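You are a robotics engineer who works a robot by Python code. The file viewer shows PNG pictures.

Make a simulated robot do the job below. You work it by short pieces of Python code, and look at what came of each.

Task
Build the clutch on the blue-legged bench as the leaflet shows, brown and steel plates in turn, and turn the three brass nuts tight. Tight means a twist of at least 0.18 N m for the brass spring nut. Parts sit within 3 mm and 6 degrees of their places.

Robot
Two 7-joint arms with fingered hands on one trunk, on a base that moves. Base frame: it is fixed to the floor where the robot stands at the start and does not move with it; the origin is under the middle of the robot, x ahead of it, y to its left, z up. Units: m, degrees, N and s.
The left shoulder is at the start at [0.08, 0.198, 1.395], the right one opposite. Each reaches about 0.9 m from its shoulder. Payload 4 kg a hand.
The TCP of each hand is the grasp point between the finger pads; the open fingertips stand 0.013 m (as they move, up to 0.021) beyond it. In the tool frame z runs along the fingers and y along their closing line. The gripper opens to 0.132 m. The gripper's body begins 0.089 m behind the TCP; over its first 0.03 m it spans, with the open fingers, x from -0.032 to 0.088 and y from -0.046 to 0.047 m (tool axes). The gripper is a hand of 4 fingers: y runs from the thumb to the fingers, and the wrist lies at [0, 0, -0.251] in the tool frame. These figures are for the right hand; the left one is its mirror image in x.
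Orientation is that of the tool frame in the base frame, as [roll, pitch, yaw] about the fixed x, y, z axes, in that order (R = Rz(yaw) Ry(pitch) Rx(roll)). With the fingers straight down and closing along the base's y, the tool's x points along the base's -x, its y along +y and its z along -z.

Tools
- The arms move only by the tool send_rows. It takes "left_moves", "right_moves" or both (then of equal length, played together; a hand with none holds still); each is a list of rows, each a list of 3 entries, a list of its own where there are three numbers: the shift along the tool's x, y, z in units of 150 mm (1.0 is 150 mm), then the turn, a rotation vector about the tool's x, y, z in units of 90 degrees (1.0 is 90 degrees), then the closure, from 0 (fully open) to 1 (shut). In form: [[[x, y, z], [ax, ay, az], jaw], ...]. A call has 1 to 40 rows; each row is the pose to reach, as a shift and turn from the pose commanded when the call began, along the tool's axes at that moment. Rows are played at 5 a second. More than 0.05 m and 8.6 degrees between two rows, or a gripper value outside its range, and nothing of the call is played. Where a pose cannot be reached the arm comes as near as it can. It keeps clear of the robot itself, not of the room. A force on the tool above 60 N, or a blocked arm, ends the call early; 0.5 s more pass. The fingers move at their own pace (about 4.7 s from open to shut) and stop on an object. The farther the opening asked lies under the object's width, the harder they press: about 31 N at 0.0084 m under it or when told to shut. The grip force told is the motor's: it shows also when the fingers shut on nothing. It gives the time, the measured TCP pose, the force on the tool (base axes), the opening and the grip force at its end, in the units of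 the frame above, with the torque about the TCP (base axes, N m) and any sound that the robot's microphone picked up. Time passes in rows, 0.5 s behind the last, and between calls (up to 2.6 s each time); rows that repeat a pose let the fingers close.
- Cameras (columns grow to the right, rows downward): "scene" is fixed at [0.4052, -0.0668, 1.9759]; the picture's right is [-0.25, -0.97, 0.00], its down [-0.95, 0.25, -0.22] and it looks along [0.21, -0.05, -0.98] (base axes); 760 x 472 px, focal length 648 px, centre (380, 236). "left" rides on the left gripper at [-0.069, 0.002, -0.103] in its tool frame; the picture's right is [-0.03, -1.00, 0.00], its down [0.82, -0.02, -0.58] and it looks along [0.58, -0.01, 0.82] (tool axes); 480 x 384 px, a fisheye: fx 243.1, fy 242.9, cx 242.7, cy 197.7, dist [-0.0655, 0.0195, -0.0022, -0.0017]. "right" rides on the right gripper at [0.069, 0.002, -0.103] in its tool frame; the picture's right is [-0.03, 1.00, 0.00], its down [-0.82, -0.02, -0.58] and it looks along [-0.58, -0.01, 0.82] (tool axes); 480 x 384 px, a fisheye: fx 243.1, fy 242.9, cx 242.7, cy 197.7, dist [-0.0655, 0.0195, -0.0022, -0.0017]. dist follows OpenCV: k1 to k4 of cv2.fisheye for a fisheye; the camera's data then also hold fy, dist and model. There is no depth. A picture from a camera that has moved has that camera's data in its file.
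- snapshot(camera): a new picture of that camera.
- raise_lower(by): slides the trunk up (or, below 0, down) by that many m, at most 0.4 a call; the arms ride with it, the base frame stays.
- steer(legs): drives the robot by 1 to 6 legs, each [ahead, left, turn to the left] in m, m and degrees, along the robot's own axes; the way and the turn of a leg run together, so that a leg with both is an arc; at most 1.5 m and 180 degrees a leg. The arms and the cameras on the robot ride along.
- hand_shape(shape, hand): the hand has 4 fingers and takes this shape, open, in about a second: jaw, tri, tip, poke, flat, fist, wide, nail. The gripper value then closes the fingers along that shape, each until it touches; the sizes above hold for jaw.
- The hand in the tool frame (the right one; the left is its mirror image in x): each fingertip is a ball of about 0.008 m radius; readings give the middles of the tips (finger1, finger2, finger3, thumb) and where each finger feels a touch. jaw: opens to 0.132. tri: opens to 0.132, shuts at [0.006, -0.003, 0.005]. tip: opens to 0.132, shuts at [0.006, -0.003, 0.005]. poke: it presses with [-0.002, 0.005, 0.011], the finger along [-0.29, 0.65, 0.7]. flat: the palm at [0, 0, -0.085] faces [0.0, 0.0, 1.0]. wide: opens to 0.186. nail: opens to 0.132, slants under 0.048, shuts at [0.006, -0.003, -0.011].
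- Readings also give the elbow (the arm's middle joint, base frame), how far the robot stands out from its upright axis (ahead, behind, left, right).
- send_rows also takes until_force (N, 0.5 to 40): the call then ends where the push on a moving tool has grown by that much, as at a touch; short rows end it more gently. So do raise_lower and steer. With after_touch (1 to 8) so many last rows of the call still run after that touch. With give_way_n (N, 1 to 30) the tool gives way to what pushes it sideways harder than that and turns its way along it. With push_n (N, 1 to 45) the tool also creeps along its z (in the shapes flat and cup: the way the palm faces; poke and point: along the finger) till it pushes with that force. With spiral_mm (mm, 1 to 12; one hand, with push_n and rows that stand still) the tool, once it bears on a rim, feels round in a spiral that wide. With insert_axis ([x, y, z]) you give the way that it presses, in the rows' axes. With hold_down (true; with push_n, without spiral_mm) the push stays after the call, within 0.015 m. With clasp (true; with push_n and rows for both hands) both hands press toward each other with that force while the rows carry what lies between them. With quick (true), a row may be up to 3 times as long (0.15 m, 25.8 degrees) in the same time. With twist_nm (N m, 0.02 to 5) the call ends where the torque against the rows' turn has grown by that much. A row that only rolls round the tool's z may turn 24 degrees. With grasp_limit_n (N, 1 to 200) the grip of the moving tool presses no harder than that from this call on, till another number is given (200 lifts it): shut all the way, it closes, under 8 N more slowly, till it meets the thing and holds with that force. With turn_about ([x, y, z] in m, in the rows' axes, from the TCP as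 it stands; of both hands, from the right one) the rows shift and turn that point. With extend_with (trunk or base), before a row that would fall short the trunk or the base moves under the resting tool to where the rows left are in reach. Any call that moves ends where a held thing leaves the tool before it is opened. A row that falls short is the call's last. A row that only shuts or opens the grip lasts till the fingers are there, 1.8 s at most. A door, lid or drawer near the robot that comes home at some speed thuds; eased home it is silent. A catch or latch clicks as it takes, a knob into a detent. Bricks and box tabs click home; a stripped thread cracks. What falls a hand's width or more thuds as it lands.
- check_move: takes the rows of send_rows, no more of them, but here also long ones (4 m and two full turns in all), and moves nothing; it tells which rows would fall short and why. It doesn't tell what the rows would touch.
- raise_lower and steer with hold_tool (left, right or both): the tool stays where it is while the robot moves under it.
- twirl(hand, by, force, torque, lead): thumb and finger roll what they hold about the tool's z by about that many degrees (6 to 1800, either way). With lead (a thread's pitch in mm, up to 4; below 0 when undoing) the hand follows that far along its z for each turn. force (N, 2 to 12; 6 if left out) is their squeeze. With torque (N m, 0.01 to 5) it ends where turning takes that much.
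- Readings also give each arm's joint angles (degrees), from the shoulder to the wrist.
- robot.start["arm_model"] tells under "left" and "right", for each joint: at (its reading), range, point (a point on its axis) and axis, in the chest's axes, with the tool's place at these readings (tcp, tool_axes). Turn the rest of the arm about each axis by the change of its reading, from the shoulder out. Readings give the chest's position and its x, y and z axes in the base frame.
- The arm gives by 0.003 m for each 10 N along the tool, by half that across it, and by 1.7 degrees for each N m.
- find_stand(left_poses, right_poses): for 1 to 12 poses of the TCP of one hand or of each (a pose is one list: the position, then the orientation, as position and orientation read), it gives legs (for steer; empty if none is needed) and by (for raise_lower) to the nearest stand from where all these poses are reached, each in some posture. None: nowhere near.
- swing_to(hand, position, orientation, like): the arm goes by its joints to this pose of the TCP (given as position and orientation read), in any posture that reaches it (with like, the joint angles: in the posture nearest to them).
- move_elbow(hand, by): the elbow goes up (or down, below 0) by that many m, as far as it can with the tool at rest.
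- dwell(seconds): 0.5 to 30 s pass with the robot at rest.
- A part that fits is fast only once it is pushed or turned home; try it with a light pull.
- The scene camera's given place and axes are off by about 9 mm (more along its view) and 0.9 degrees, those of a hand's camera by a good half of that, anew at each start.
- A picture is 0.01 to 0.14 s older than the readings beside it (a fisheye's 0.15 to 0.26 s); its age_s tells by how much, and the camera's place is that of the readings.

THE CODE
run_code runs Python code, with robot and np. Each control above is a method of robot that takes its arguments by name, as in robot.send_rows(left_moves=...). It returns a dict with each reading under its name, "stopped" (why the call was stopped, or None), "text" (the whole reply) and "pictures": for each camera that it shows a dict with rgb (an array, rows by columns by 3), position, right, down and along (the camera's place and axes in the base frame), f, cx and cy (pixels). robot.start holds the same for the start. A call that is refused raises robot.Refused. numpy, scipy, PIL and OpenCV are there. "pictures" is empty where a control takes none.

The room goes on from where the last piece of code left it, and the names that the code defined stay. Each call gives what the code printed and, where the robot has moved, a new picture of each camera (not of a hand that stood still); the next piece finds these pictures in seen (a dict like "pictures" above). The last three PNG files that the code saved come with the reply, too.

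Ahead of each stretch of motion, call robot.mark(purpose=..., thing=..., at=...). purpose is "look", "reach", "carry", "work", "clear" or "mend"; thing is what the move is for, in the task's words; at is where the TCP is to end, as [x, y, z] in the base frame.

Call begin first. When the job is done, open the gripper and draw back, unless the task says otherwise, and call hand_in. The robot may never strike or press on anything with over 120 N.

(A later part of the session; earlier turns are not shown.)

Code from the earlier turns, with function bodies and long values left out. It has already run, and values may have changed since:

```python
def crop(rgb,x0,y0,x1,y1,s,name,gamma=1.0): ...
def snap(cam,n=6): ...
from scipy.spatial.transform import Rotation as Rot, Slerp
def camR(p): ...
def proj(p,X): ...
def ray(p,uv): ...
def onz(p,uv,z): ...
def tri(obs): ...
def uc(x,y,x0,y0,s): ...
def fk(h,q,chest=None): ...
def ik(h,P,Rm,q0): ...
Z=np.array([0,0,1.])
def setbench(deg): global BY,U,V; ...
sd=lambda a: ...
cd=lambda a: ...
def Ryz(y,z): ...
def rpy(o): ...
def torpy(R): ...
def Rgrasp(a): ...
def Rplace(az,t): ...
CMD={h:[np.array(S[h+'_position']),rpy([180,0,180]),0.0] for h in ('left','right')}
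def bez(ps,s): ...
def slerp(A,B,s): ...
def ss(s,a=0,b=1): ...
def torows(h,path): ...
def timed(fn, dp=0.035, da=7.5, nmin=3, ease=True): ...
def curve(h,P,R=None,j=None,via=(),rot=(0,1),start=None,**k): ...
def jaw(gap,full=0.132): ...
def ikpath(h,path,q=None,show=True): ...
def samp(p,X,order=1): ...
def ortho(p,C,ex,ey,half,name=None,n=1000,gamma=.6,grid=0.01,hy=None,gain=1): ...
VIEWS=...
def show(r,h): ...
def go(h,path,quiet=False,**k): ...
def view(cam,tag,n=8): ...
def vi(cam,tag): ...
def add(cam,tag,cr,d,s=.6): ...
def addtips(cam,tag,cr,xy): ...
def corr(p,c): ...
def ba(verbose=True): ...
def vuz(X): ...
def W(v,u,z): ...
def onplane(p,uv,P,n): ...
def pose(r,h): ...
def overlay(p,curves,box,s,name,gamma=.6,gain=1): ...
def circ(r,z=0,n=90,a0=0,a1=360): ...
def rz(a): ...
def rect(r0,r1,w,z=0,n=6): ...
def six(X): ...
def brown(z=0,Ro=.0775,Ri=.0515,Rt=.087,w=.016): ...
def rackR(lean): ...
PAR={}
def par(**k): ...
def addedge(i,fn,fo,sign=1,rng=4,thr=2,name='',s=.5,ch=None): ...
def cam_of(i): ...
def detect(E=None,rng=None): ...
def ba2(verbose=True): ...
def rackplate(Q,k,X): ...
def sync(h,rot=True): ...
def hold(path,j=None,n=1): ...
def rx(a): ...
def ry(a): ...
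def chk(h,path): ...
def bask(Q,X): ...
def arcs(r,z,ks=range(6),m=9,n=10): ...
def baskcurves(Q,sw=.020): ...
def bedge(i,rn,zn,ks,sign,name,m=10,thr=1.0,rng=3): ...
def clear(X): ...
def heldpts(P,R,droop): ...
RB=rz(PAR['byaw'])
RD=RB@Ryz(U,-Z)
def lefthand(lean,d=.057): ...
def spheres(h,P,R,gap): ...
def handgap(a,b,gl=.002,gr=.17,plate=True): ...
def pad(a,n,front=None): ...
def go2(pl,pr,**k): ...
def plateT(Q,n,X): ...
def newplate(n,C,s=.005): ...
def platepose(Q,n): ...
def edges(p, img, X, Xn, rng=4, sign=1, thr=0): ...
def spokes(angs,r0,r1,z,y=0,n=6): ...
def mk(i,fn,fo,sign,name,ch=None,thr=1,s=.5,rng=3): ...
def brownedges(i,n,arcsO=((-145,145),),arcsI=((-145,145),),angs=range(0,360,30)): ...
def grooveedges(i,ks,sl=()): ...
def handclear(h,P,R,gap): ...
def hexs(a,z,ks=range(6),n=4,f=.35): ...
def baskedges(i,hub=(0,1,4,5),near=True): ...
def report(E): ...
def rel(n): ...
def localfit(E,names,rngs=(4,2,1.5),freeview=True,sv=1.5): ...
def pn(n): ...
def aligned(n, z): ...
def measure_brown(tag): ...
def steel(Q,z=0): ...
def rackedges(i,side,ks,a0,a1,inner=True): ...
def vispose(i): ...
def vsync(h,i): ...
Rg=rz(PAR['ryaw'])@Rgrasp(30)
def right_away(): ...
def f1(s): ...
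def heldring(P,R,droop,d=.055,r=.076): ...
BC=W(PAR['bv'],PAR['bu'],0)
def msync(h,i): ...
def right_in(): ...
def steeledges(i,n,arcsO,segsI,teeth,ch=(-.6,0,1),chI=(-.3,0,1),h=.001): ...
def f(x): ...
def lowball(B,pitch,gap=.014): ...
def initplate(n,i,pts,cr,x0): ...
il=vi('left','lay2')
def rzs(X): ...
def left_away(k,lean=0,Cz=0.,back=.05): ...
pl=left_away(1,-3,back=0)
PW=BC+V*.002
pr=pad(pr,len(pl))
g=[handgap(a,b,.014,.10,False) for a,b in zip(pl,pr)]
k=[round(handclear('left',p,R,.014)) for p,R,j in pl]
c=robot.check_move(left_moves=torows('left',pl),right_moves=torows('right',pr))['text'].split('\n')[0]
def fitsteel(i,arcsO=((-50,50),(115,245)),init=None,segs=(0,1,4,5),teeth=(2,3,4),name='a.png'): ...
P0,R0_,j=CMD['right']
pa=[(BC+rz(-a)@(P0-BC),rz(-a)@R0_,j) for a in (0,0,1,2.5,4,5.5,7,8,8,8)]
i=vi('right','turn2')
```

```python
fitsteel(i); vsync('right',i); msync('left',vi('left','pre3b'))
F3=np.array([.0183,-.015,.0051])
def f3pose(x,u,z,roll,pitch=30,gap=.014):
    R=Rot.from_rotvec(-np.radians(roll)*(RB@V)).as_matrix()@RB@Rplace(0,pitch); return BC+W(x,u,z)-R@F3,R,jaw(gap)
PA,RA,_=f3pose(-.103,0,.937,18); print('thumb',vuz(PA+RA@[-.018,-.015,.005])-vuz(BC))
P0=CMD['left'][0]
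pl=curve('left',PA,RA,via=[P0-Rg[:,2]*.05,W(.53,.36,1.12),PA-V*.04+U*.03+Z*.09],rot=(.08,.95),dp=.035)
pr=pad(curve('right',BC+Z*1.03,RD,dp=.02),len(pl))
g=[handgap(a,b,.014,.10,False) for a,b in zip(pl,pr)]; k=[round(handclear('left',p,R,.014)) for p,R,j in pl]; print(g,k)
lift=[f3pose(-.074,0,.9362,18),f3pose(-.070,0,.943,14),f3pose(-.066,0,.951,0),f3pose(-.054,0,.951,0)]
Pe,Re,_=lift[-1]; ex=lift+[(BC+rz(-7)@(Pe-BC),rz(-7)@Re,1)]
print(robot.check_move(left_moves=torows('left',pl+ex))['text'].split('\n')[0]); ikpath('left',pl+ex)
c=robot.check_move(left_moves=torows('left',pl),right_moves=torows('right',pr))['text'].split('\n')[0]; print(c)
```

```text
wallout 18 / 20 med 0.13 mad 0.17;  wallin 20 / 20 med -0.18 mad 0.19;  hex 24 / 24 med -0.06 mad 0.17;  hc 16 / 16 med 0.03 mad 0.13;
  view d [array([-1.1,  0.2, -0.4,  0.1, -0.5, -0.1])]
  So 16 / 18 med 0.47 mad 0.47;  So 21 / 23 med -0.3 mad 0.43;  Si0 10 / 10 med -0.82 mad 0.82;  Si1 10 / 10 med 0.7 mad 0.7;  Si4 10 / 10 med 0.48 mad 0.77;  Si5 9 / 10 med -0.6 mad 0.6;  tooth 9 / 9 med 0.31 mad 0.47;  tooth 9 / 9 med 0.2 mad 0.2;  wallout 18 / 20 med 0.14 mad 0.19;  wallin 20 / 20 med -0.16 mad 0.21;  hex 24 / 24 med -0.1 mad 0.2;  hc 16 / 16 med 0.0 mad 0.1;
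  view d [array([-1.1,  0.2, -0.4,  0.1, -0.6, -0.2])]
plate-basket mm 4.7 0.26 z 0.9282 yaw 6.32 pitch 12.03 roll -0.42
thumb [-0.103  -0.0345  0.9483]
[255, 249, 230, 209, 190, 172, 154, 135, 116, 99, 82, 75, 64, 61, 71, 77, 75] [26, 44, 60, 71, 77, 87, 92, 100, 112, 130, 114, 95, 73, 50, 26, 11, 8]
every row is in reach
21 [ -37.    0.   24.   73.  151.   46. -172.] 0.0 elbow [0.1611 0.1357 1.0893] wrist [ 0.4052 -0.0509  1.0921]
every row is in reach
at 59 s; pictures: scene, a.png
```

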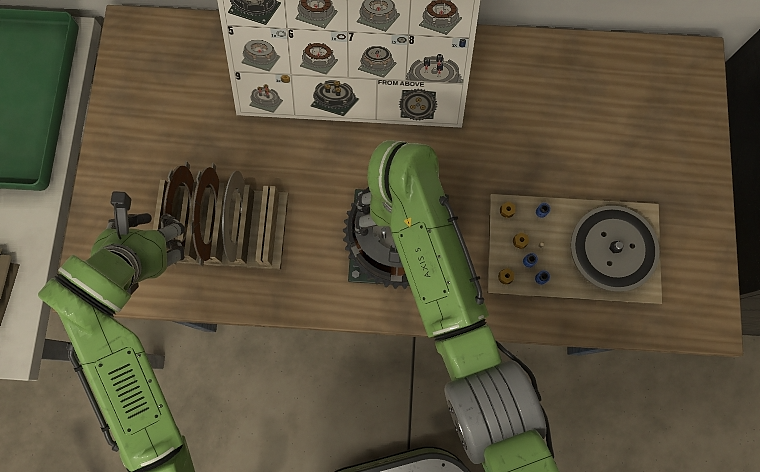

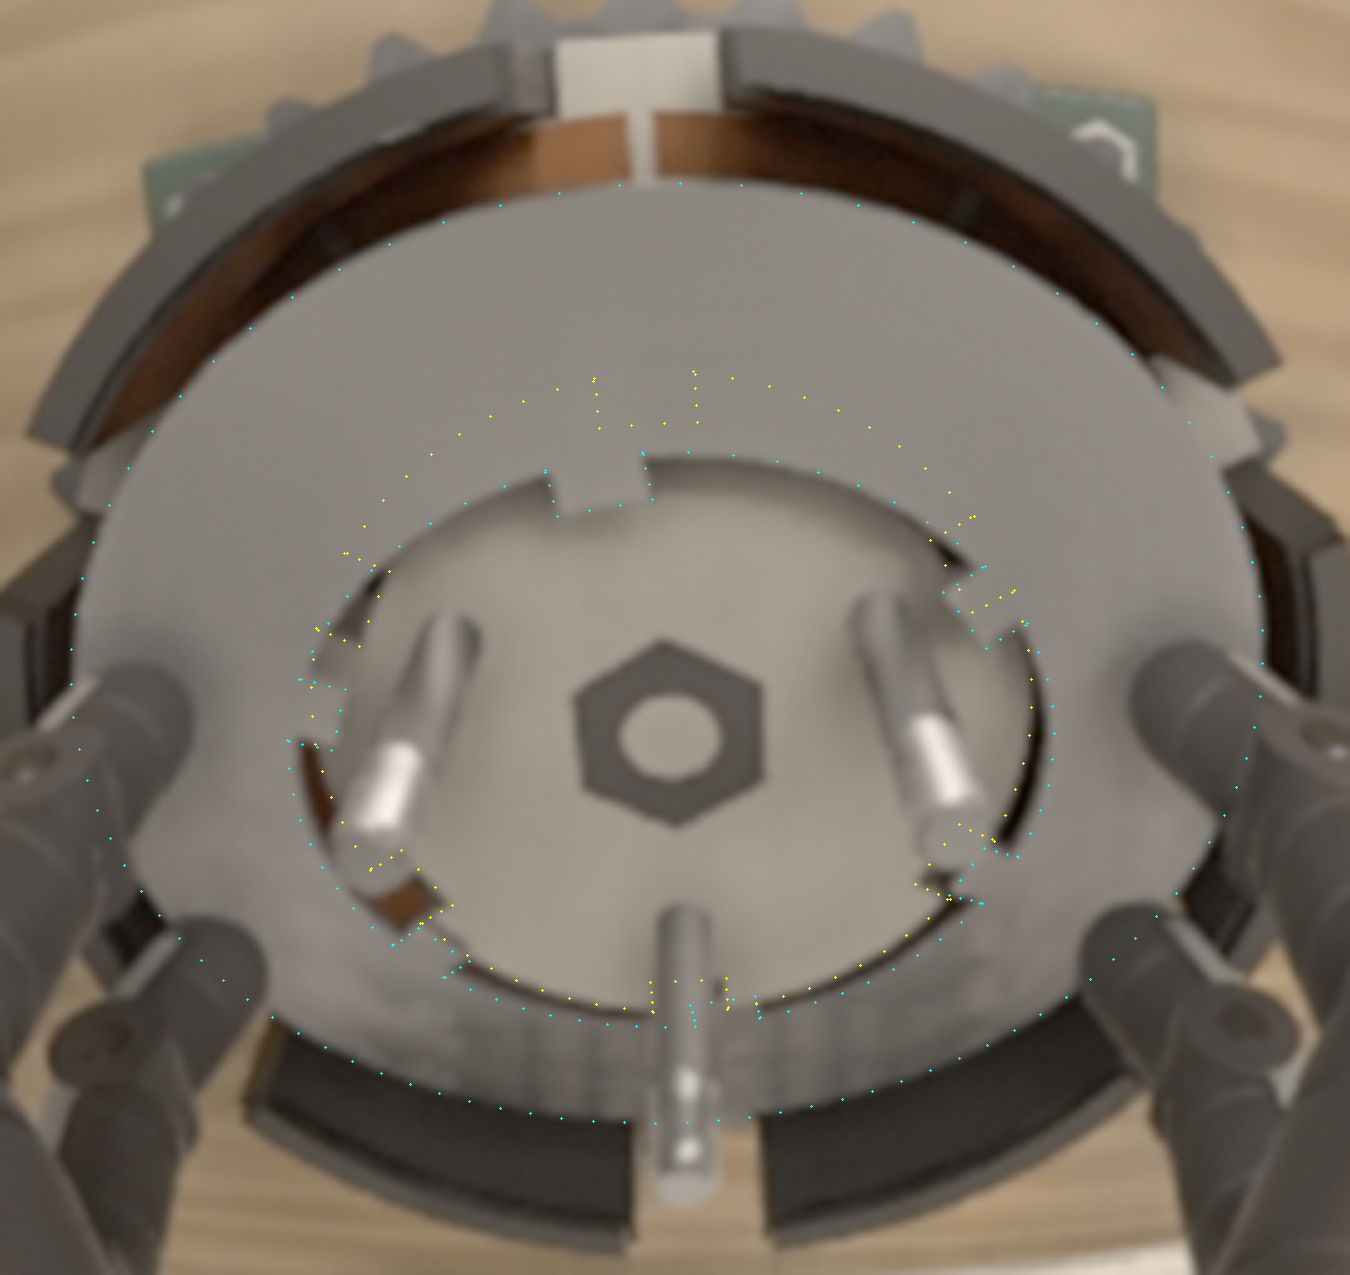

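```python
robot.mark(purpose='mend',thing='first steel plate',at=Pe.tolist())
r=go2(pl,pr)
view('left','slot2'); view('right','slot2'); il=vi('left','slot2'); i=vi('right','slot2')
def wallE(i,rn,ks,sign,m=12,thr=.7): return mk(i,lambda Q:bask(Q,arcs(Q[rn],Q['zw'],ks,m)),lambda Q:bask(Q,arcs(Q[rn]+.001,Q['zw'],ks,m)),sign,rn,thr=thr)
localfit(baskedges(i,hub=(),near=False)+[wallE(i,'Rwo',(0,1,4,5),1)],[])
P,R=pose(r,'left'); balls=[P+R@np.array(t)+circ(.008,0,24) for t in r['left_fingertips']]
overlay(cam_of(i),balls+baskcurves(PAR,PAR['sw'])[:1],(150,0,330,110),7,'a.png',.6,1.5); overlay(cam_of(il),baskcurves(PAR,PAR['sw'])[:1]+[plateT(PAR,'m',steel(PAR,.001))],(150,30,400,290),4.5,'b.png',.6,1.6)
msync('left',il); print(vuz(CMD['left'][0]+CMD['left'][1]@F3-BC))
```

```text
t 62.6 stopped: None | pos [ 0.5584 -0.1288  0.9572] err mm [ 0.9 -0.2 -0.2] rot err [-0.06 -0.18 -0.02]
  F [-1.1, -0.2, -0.1] T [0.01, 0.0, 0.01] gap 0.0135 grip 0.1 q [-38.6, -7.2, 19.5, 85.3, 153.1, 43.1, -153.0] chest z 1.3953
  tips [[-0.0174, 0.0158, 0.0052], [0.0175, 0.0148, 0.0057], [0.0186, -0.0153, 0.0051], [-0.0182, -0.0153, 0.0054]]
   {"left joints allow a turn about the tool's z of": [20.0, -320.0], "right joints allow a turn about the tool's z of": [110.0, -240.0]}
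t 62.6 stopped: None | pos [ 0.656  -0.1488  1.0273] err mm [-0.4 -1.1 -2.7] rot err [ 0.19 -0.06 -0.58]
  F [-0.2, 1.2, -0.3] T [0.01, -0.05, -0.01] gap 0.1027 grip 0.0 q [-4.9, 39.0, 24.0, 44.8, 128.0, 137.5, 61.4] chest z 1.3953
  tips [[0.0179, 0.0596, 0.0053], [-0.0183, 0.059, 0.0044], [-0.0177, -0.0596, 0.0054], [0.0184, -0.0591, 0.0057]]
   {"left joints allow a turn about the tool's z of": [20.0, -320.0], "right joints allow a turn about the tool's z of": [110.0, -240.0]}
  hex 24 / 24 med 0.11 mad 0.11;  hc 16 / 16 med -0.11 mad 0.11;  Rwo 40 / 40 med 0.01 mad 0.11;
  view d [array([ 0.4, -0.1, -0.5,  0.2,  1.3,  0.6])]
[-0.1023 -0.0001  0.9364]
at 63 s; pictures: scene, right, left, a.png, b.png
```

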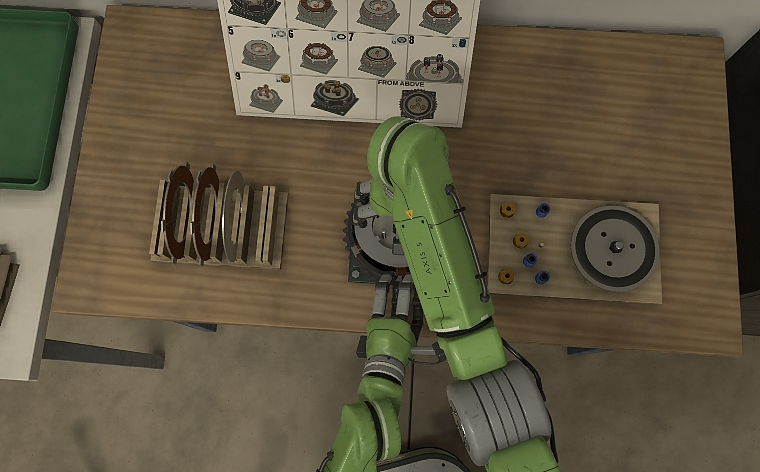

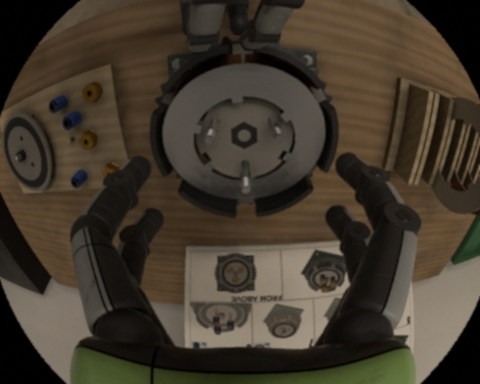

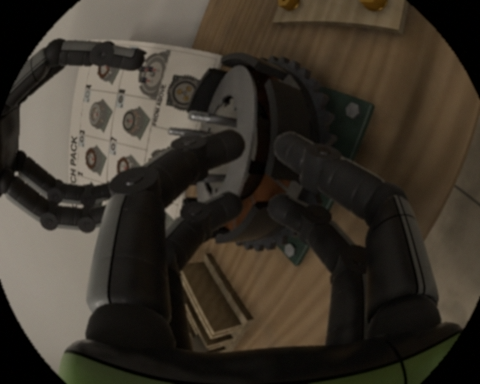

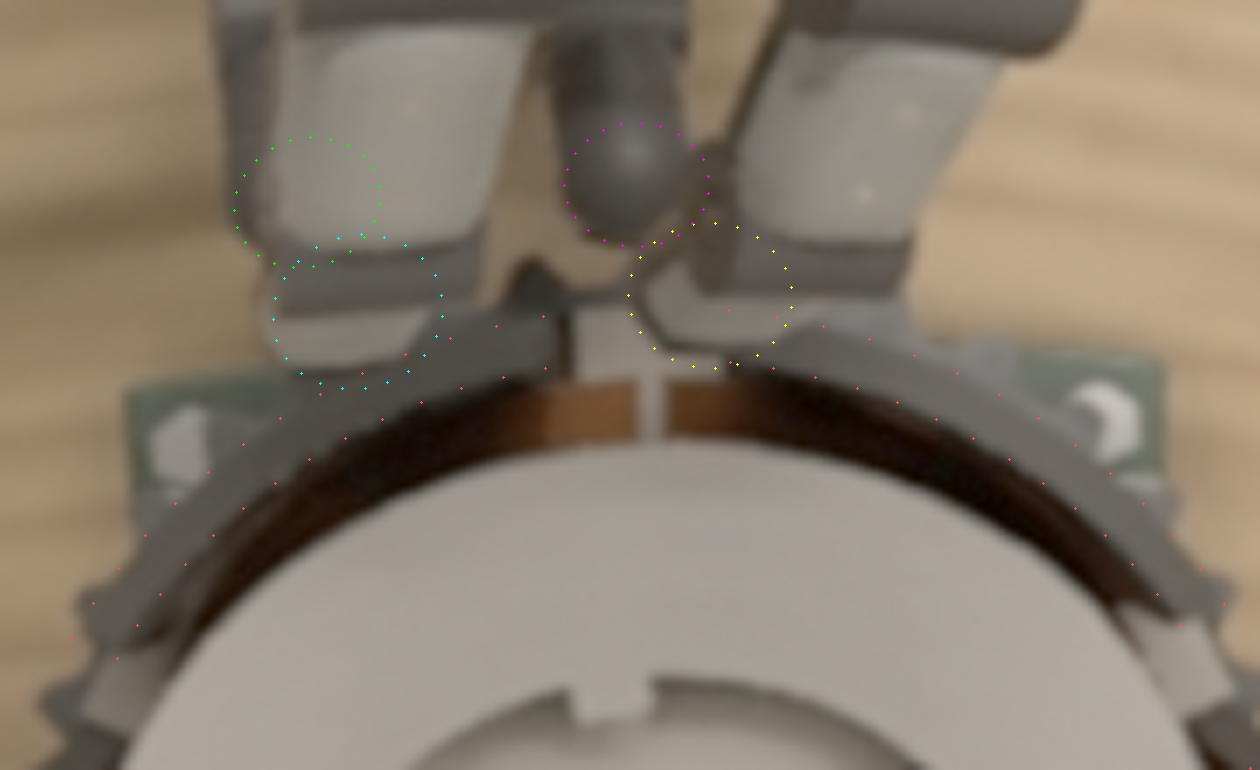

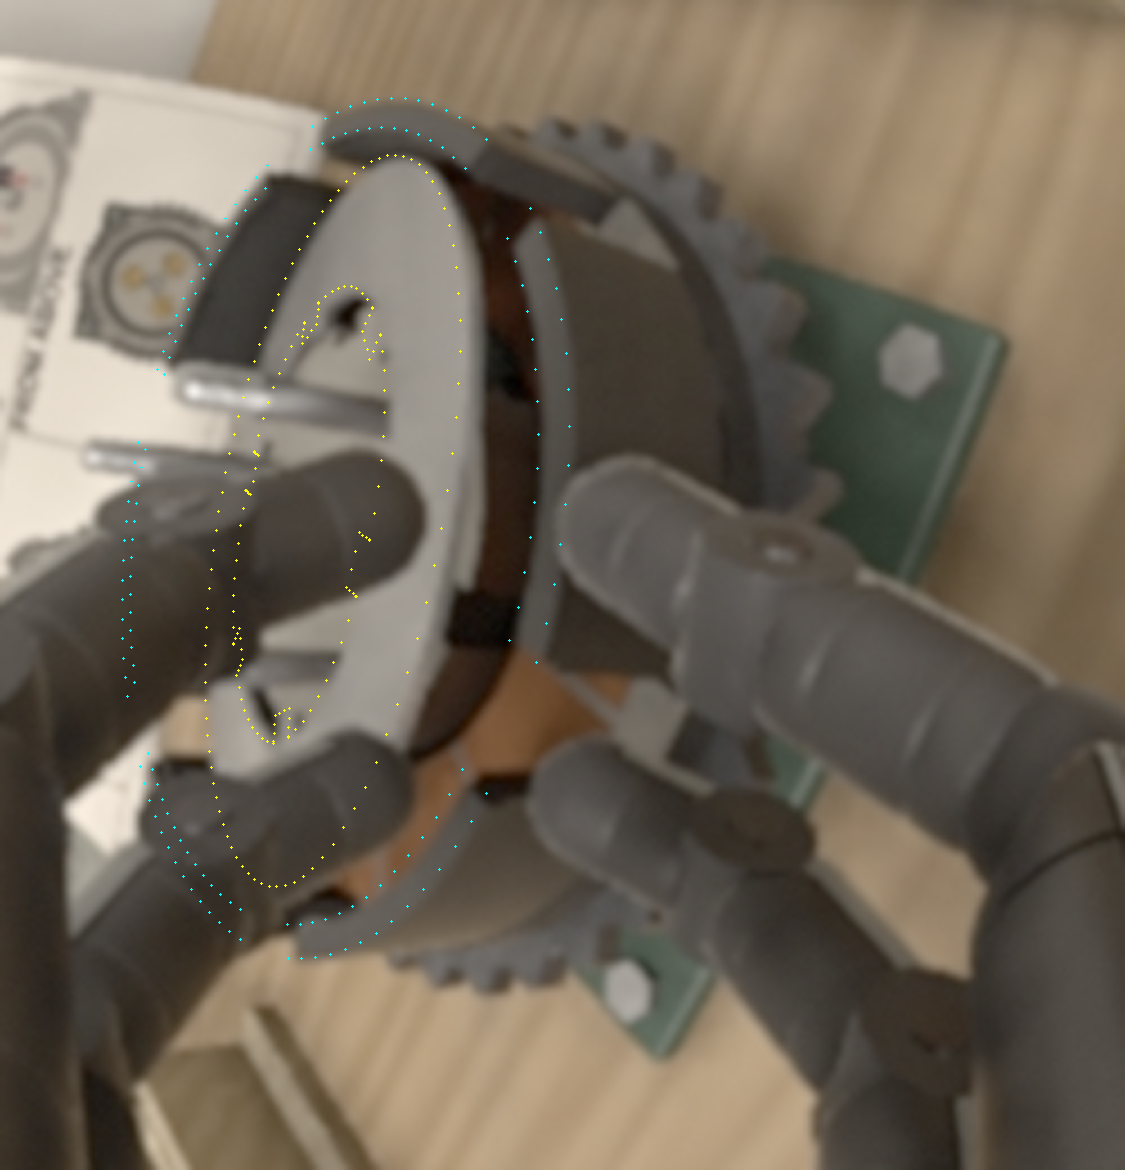

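```python
keys=np.array([[-.1023,0,.9364,18],[-.094,.002,.9372,20],[-.0735,.002,.9372,20],[-.070,.0015,.944,15],[-.066,.001,.952,0],[-.054,.001,.9525,0]])
pa=timed(lambda s:f3pose(*[np.interp(s*5,np.arange(6),keys[:,c]) for c in range(4)]),dp=.005,da=4)
r=go('left',pa,until_force=9)
view('left','lift2'); view('right','lift2'); il=vi('left','lift2'); i=vi('right','lift2'); crop(VIEWS[il]['p']['rgb']*1.4,150,0,450,300,4,'b.png',.6); crop(VIEWS[i]['p']['rgb']*1.3,120,20,370,260,5,'a.png',.6)
```

```text
t 66.8 stopped: None | pos [ 0.6023 -0.1472  0.9688] err mm [-0.4  1.1  0.8] rot err [0.47 0.16 0.02]
  F [-1.3, -0.1, -1.4] T [-0.05, -0.01, -0.01] gap 0.0133 grip 0.1 q [-41.7, 3.5, 20.2, 74.5, 136.3, 51.9, -159.1] chest z 1.3953
  tips [[-0.0174, 0.0158, 0.0052], [0.0175, 0.0148, 0.0057], [0.0186, -0.0153, 0.0051], [-0.0182, -0.0153, 0.0054]]
   {'left_touch': [None, None, [0.0169, -0.0081, 0.0037], None], "left joints allow a turn about the tool's z of": [10.0, -330.0]}
at 67 s; pictures: scene, left, b.png, a.png
```

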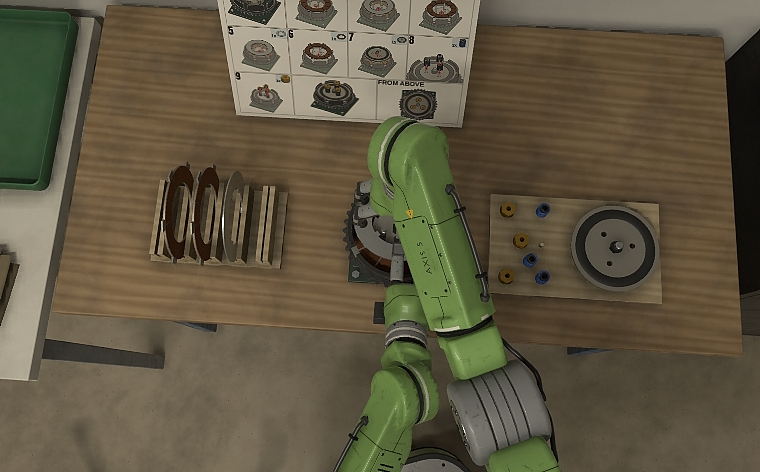

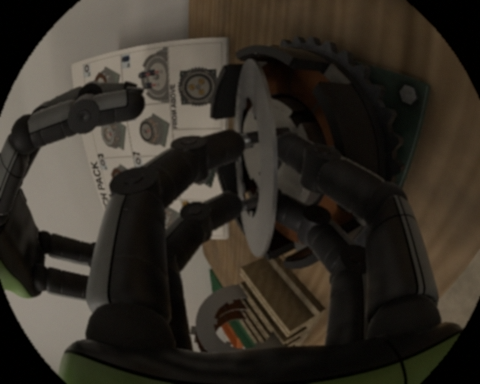

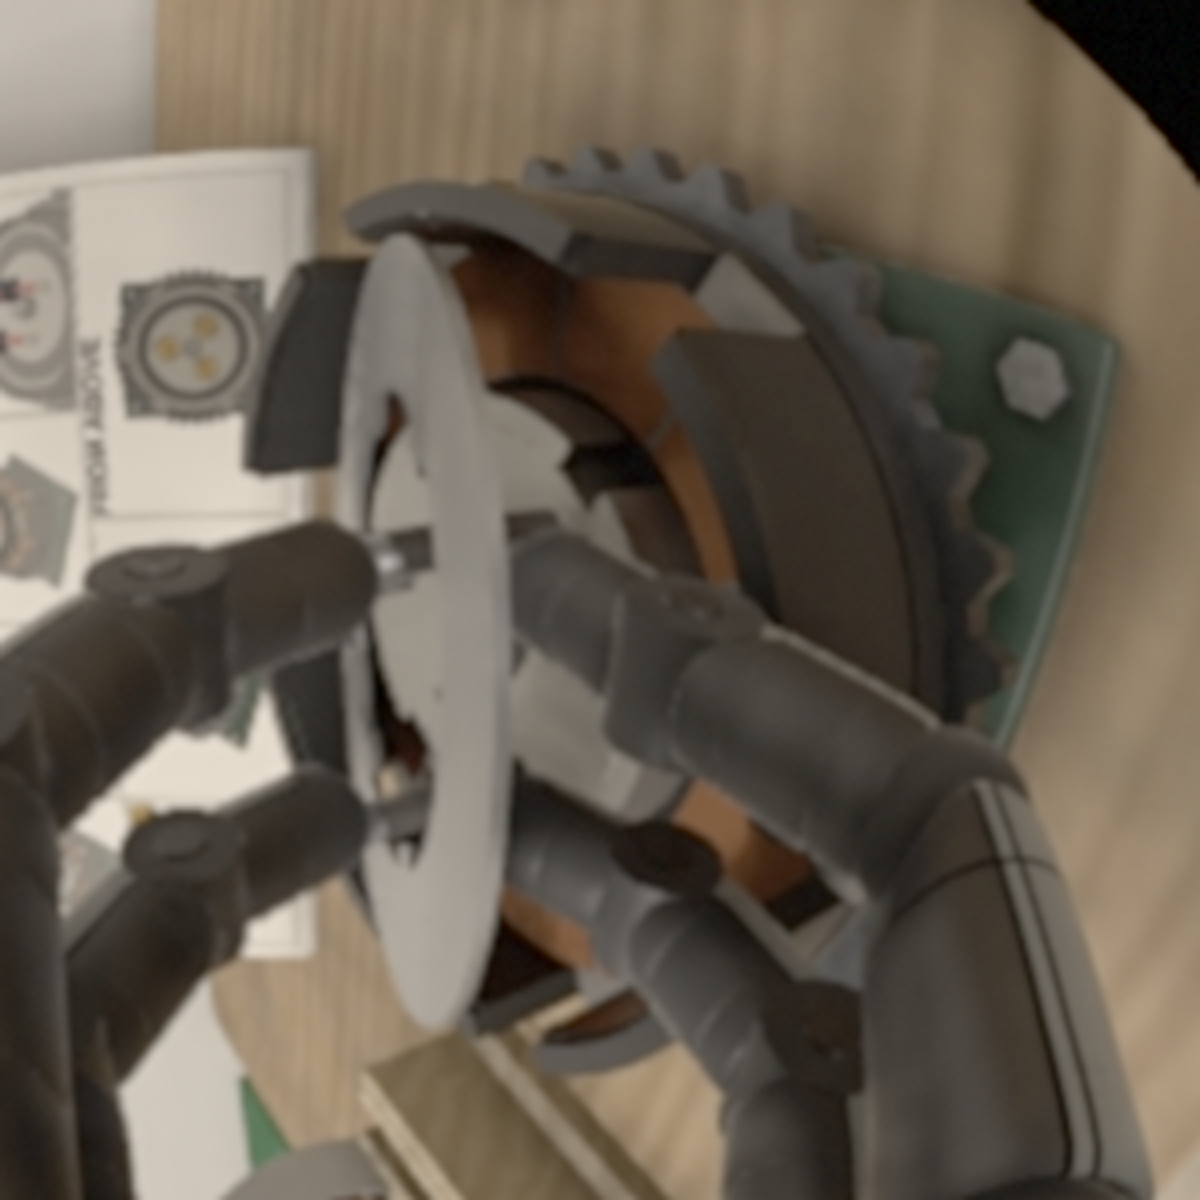

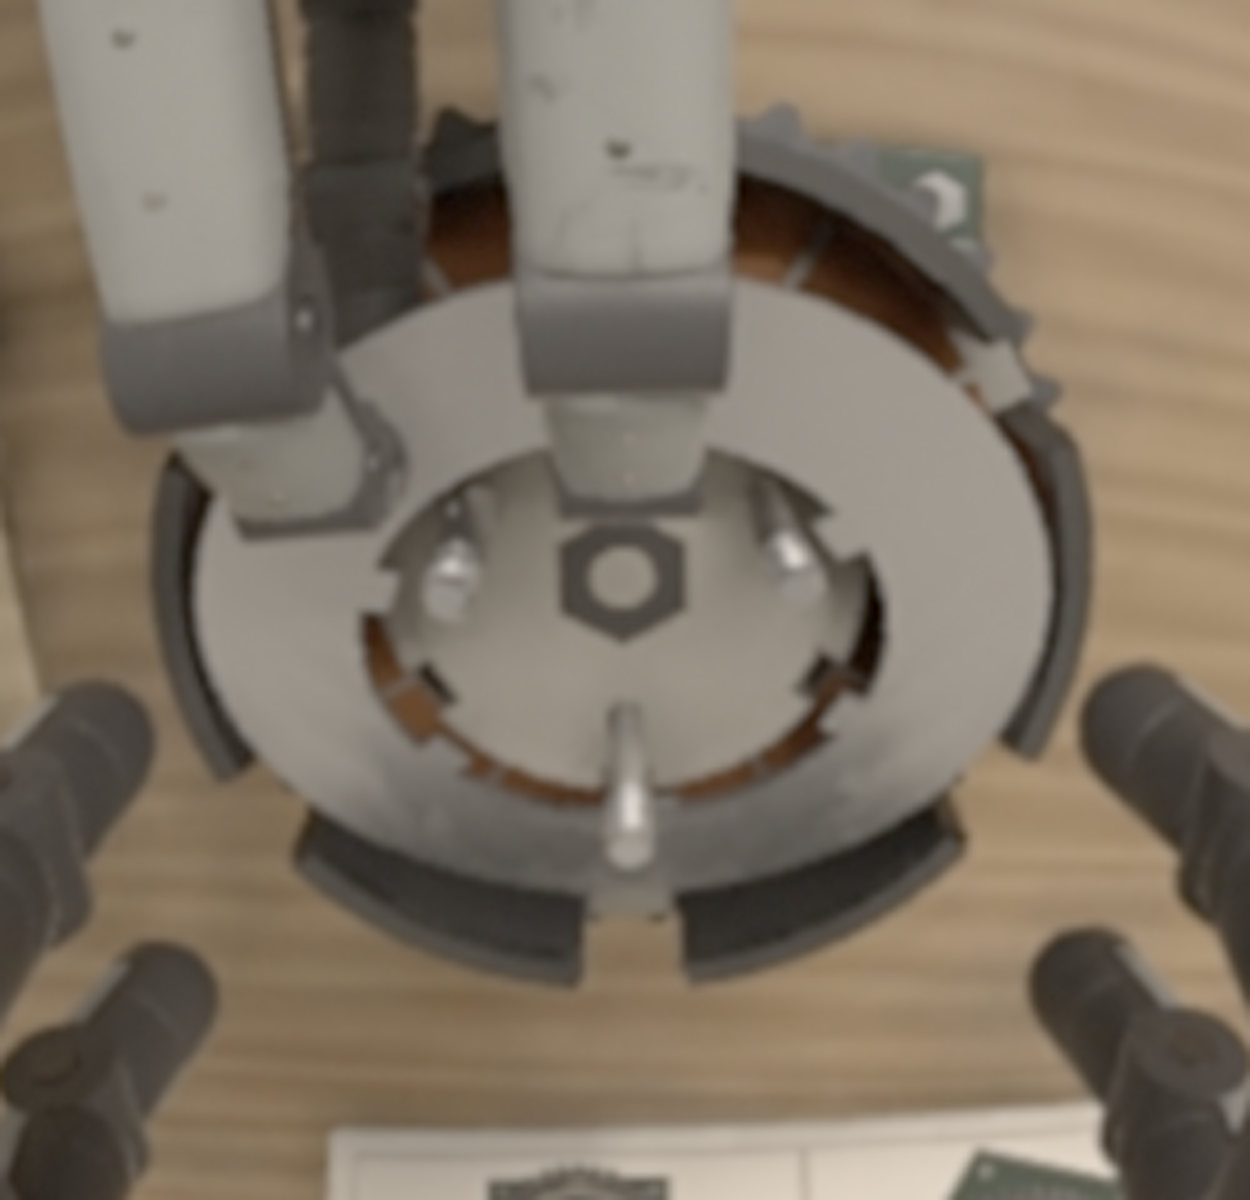

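```python
P0,R0_,_=CMD['left']; B=P0+R0_@F3; n_=RB@(sd(21)*V+cd(21)*Z)
R=Rot.from_rotvec(np.radians(6.3)*n_).as_matrix()@RB@Rplace(0,33); P=B-R@F3-V*.0005
pa=curve('left',P,R,da=4); pa+=hold(pa,1.,2)
r=go('left',pa)
def fitheld(tag,init):
    view('left',tag); view('right',tag); il=vi('left',tag); i=vi('right',tag)
    Eb=baskedges(i,hub=(0,5),near=False)+[wallE(i,'Rwo',(0,1,4,5),1)]; localfit(Eb,[],(3,1.5))
    for k,v_,s_ in zip(pn('m'),init,[.004]*3+[4]*3): par(**{k:(v_,s_)})
    E=steeledges(i,'m',((-115,150),),(0,1,4,5),(1,2,4,5),ch=(0,0,1),chI=(0,0,1))
    localfit(E+Eb,pn('m'),(5,3,2,1.5)); rel('m')
    overlay(cam_of(i),[plateT(PAR,'m',steel(PAR,.001))]+baskcurves(PAR)[2:3],(150,50,340,210),7,'a.png',.6,1.3)
    overlay(cam_of(il),[plateT(PAR,'m',steel(PAR,.001))]+baskcurves(PAR)[:1],(180,20,360,280),4.5,'b.png',.6,1.5)
    print('rim',rzs(plateT(PAR,'m',circ(PAR['So'],0,5)))[:4].tolist()); return i,il,E,Eb
i,il,E,Eb=fitheld('repinch2',[PAR['bv']+.0095,PAR['bu'],.9425,6.3,23.5,0])
```

```text
t 69.1 stopped: None | pos [ 0.6052 -0.1496  0.9687] err mm [ 0.5 -0.5  1.6] rot err [-0.07 -0.07 -0.17]
  F [1.0, 0.5, 0.2] T [-0.01, -0.04, 0.05] gap 0.0063 grip 30.6 q [-44.2, 7.5, 20.1, 70.8, 127.6, 60.8, -155.2] chest z 1.3948
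  tips [[-0.019, 0.0029, 0.002], [0.0179, 0.0024, 0.0016], [0.0186, -0.0091, 0.0028], [-0.0182, -0.008, 0.0039]]
   {'left_mean force': [0.67, 0.27, -0.29], 'left_touch': [[-0.0177, -0.0019, 0.0032], [0.0186, -0.0018, 0.0023], [0.0181, -0.0046, 0.0022], [-0.0179, -0.0041, 0.0025]], 'right_mean force': [0.23, -0.32, 0.09], "left joints allow a turn about the tool's z of": [20.0, -330.0]}
  hub 20 / 20 med 0.0 mad 0.09;  hex 24 / 24 med 0.2 mad 0.2;  hc 16 / 16 med -0.1 mad 0.1;  Rwo 40 / 40 med -0.01 mad 0.09;
  view d [array([ 0.4, -0.1, -0.5,  0.2,  1.2,  0.5])]
  So 43 / 46 med -0.1 mad 0.18;  Si0 10 / 10 med 0.05 mad 0.2;  Si1 10 / 10 med 1.26 mad 1.26;  Si4 10 / 10 med 0.11 mad 0.26;  Si5 10 / 10 med 0.29 mad 0.75;  tooth 12 / 12 med -0.12 mad 0.25;  tooth 12 / 12 med 0.05 mad 0.16;  hub 20 / 20 med 0.0 mad 0.1;  hex 24 / 24 med 0.2 mad 0.2;  hc 16 / 16 med -0.1 mad 0.1;  Rwo 40 / 40 med -0.0 mad 0.1;
  view d [array([ 0.4, -0. , -0.5,  0.2,  1.1,  0.5])]
plate-basket mm 7.5 0.09 z 0.9412 yaw 7.2 pitch 23.03 roll 1.8
rim [[0.07748503957513253, 0.911388181855768], [0.07565910236918794, 0.9433634237828428], [0.06259260481957186, 0.9709377362332708], [0.07720658254254031, 0.938962494306196]]
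at 69 s; pictures: scene, left, a.png, b.png
```

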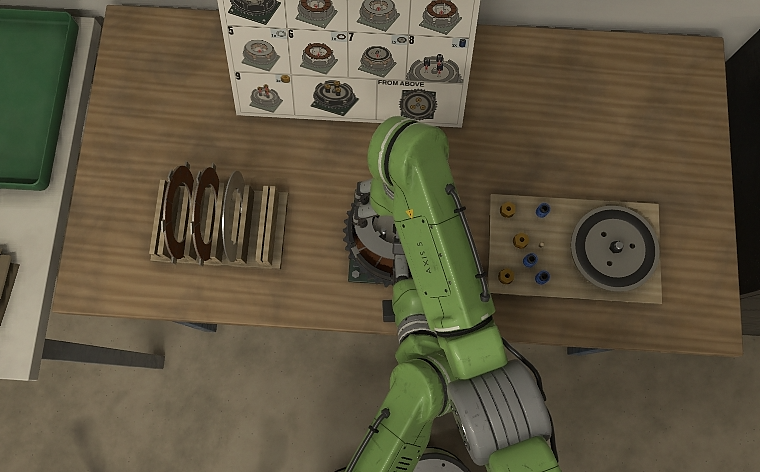

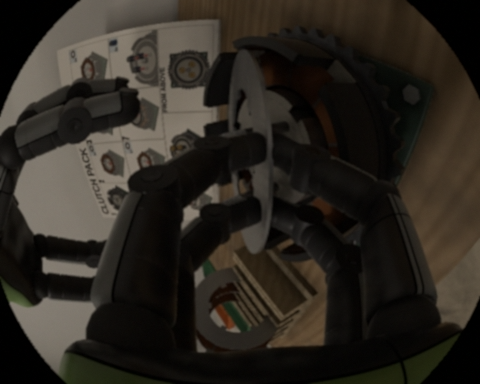

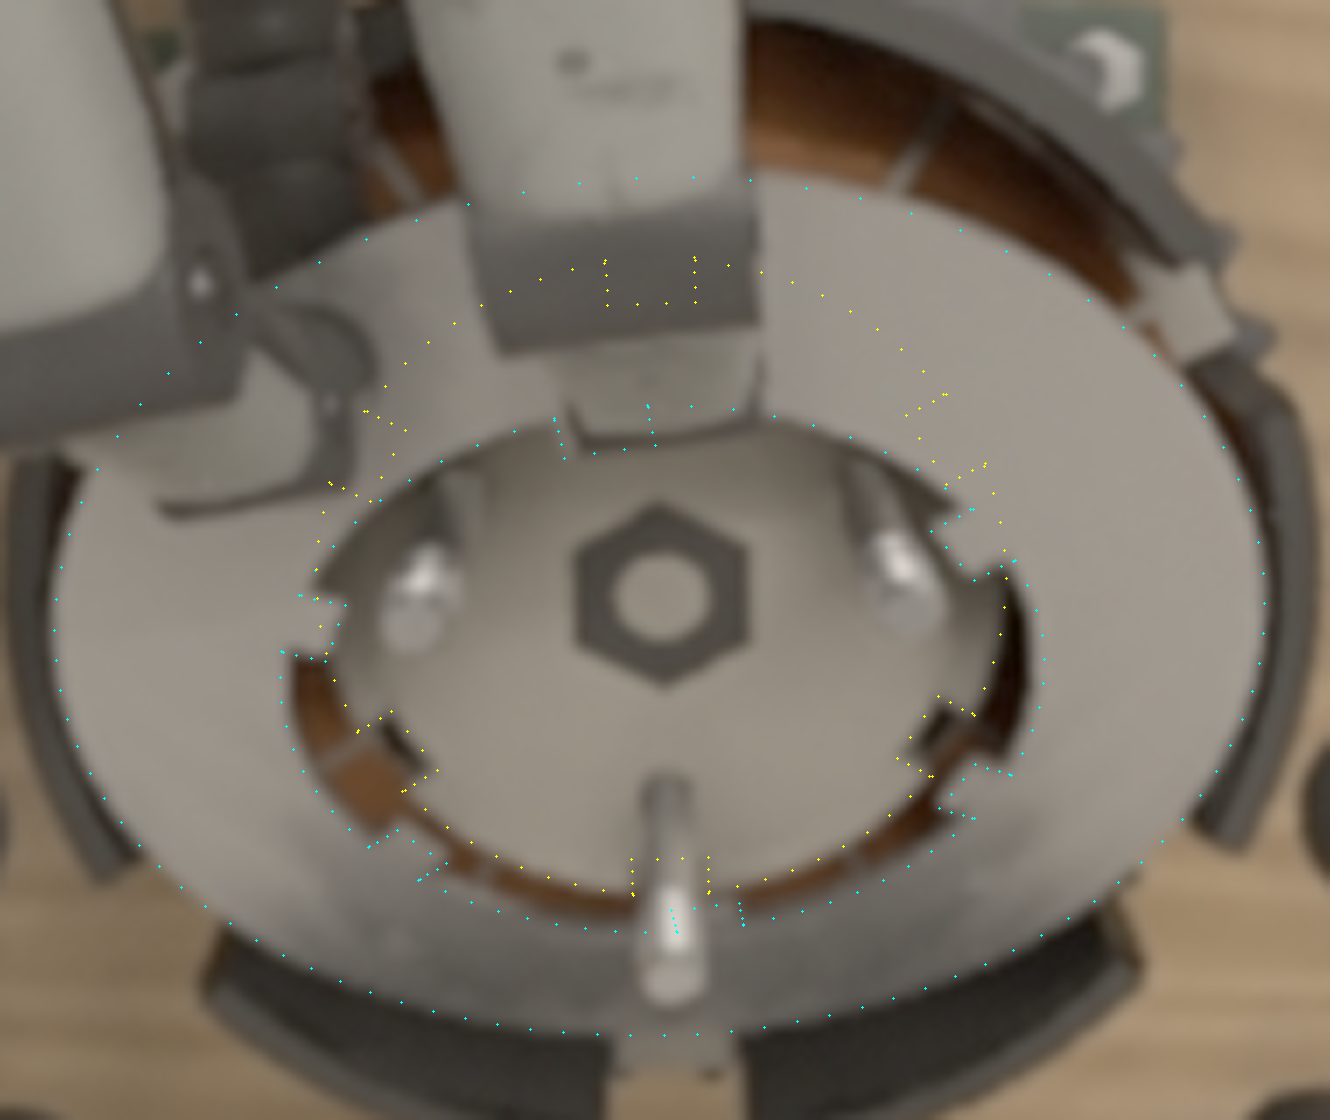

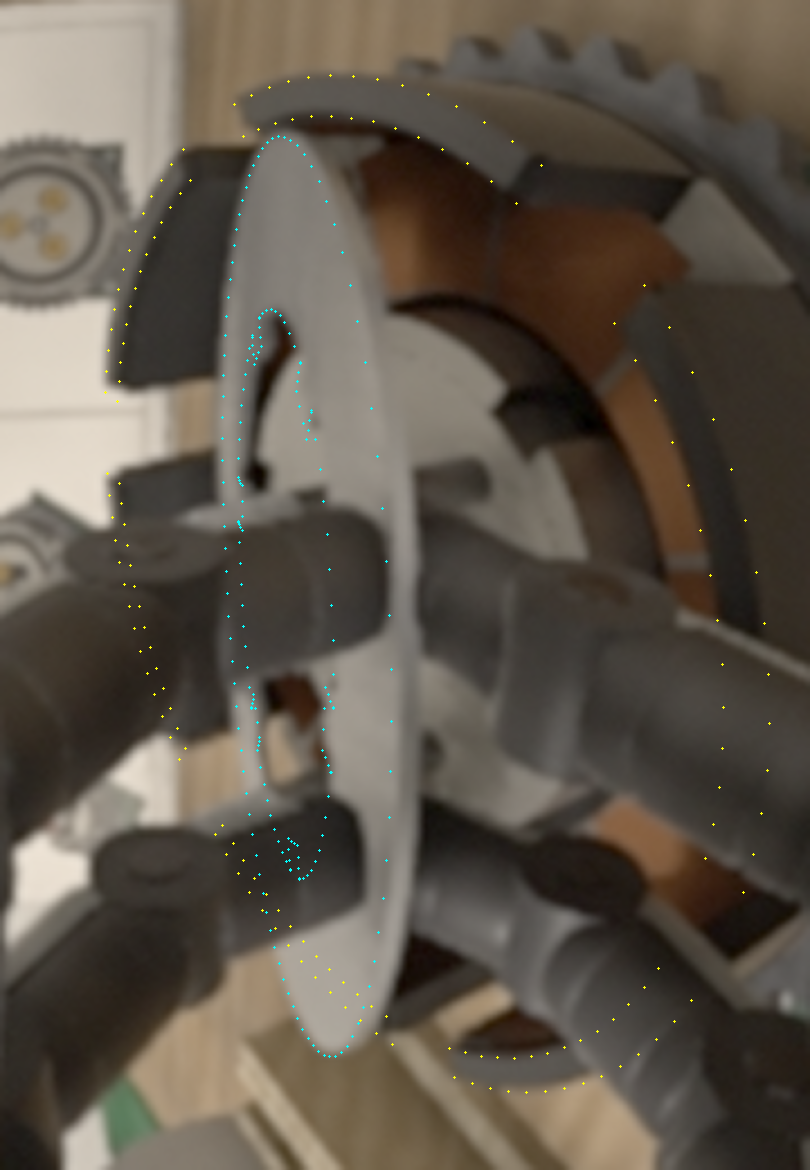

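```python
def tilted_target(h,n,tilt,xfar,zfar):
    C,Rp=platepose(PAR,n); Rt=rz(BY+PAR['byaw'])@ry(tilt); Ct=BC+RB@V*xfar+Z*zfar-Rt[:,0]*PAR['So']; D=Rt@Rp.T; P,R,_=CMD[h]; return Ct+D@(P-C),D@R
P,R=tilted_target('left','m',19,.0757,.9125); print(vuz(P-BC),vuz(R[:,2]),vuz(R[:,0]))
pa=curve('left',P,R,via=[(P+CMD['left'][0])/2+Z*.003],dp=.005,da=2.5)
if chk('left',pa)['text'].startswith('every'):
    robot.mark(purpose='mend',thing='first steel plate',at=P.tolist())
    r=go('left',pa)
    i,il,E,Eb=fitheld('align2',[PAR['bv']+.0038,PAR['bu'],.937,.18,19,0])
```

```text
[-0.0557 -0.0102  0.9594] [ 0.8761 -0.0006 -0.4821] [0.0068 0.9999 0.0111]
every row is in reach
t 70.9 stopped: None | pos [ 0.6    -0.1408  0.9621] err mm [-0.2 -0.7  2.7] rot err [0.18 0.34 0.29]
  F [-1.9, -2.8, 4.3] T [0.06, 0.15, 0.17] gap 0.0063 grip 31.0 q [-41.1, 2.3, 19.7, 74.7, 136.3, 48.9, -157.9] chest z 1.3945
  tips [[-0.0176, 0.003, 0.0022], [0.0179, 0.0024, 0.0016], [0.0186, -0.0091, 0.0028], [-0.0182, -0.008, 0.0039]]
   {'left_touch': [[-0.0178, -0.0021, 0.0032], [0.0181, -0.0019, 0.0027], [0.0188, -0.0045, 0.0022], [-0.0177, -0.0045, 0.0033]], "left joints allow a turn about the tool's z of": [10.0, -330.0]}
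  hub 20 / 20 med 0.32 mad 0.32;  hex 24 / 24 med 0.12 mad 0.12;  hc 16 / 16 med -0.18 mad 0.19;  Rwo 40 / 40 med -0.06 mad 0.12;
  view d [array([-1.8, -0.4, -0.5,  0.4, -0.2,  0.2])]
  So 44 / 46 med -0.09 mad 0.2;  Si0 8 / 10 med -0.28 mad 0.35;  Si1 10 / 10 med 1.06 mad 1.06;  Si4 10 / 10 med 0.34 mad 0.36;  Si5 8 / 10 med 0.07 mad 0.52;  tooth 12 / 12 med -0.23 mad 0.37;  tooth 12 / 12 med -0.06 mad 0.12;  hub 20 / 20 med 0.3 mad 0.3;  hex 24 / 24 med 0.1 mad 0.1;  hc 16 / 16 med -0.2 mad 0.2;  Rwo 40 / 40 med -0.1 mad 0.11;
  view d [array([-1.8, -0.4, -0.5,  0.4, -0.2,  0.2])]
plate-basket mm 3.2 -0.5 z 0.9381 yaw 0.95 pitch 20.21 roll 0.21
rim [[0.07460521071937794, 0.9117629059984133], [0.07560679655810051, 0.9383238939146927], [0.06822446325138067, 0.9643537810814499], [0.07672604644865068, 0.9377927931651704]]
at 71 s; pictures: scene, left, a.png, b.png
```

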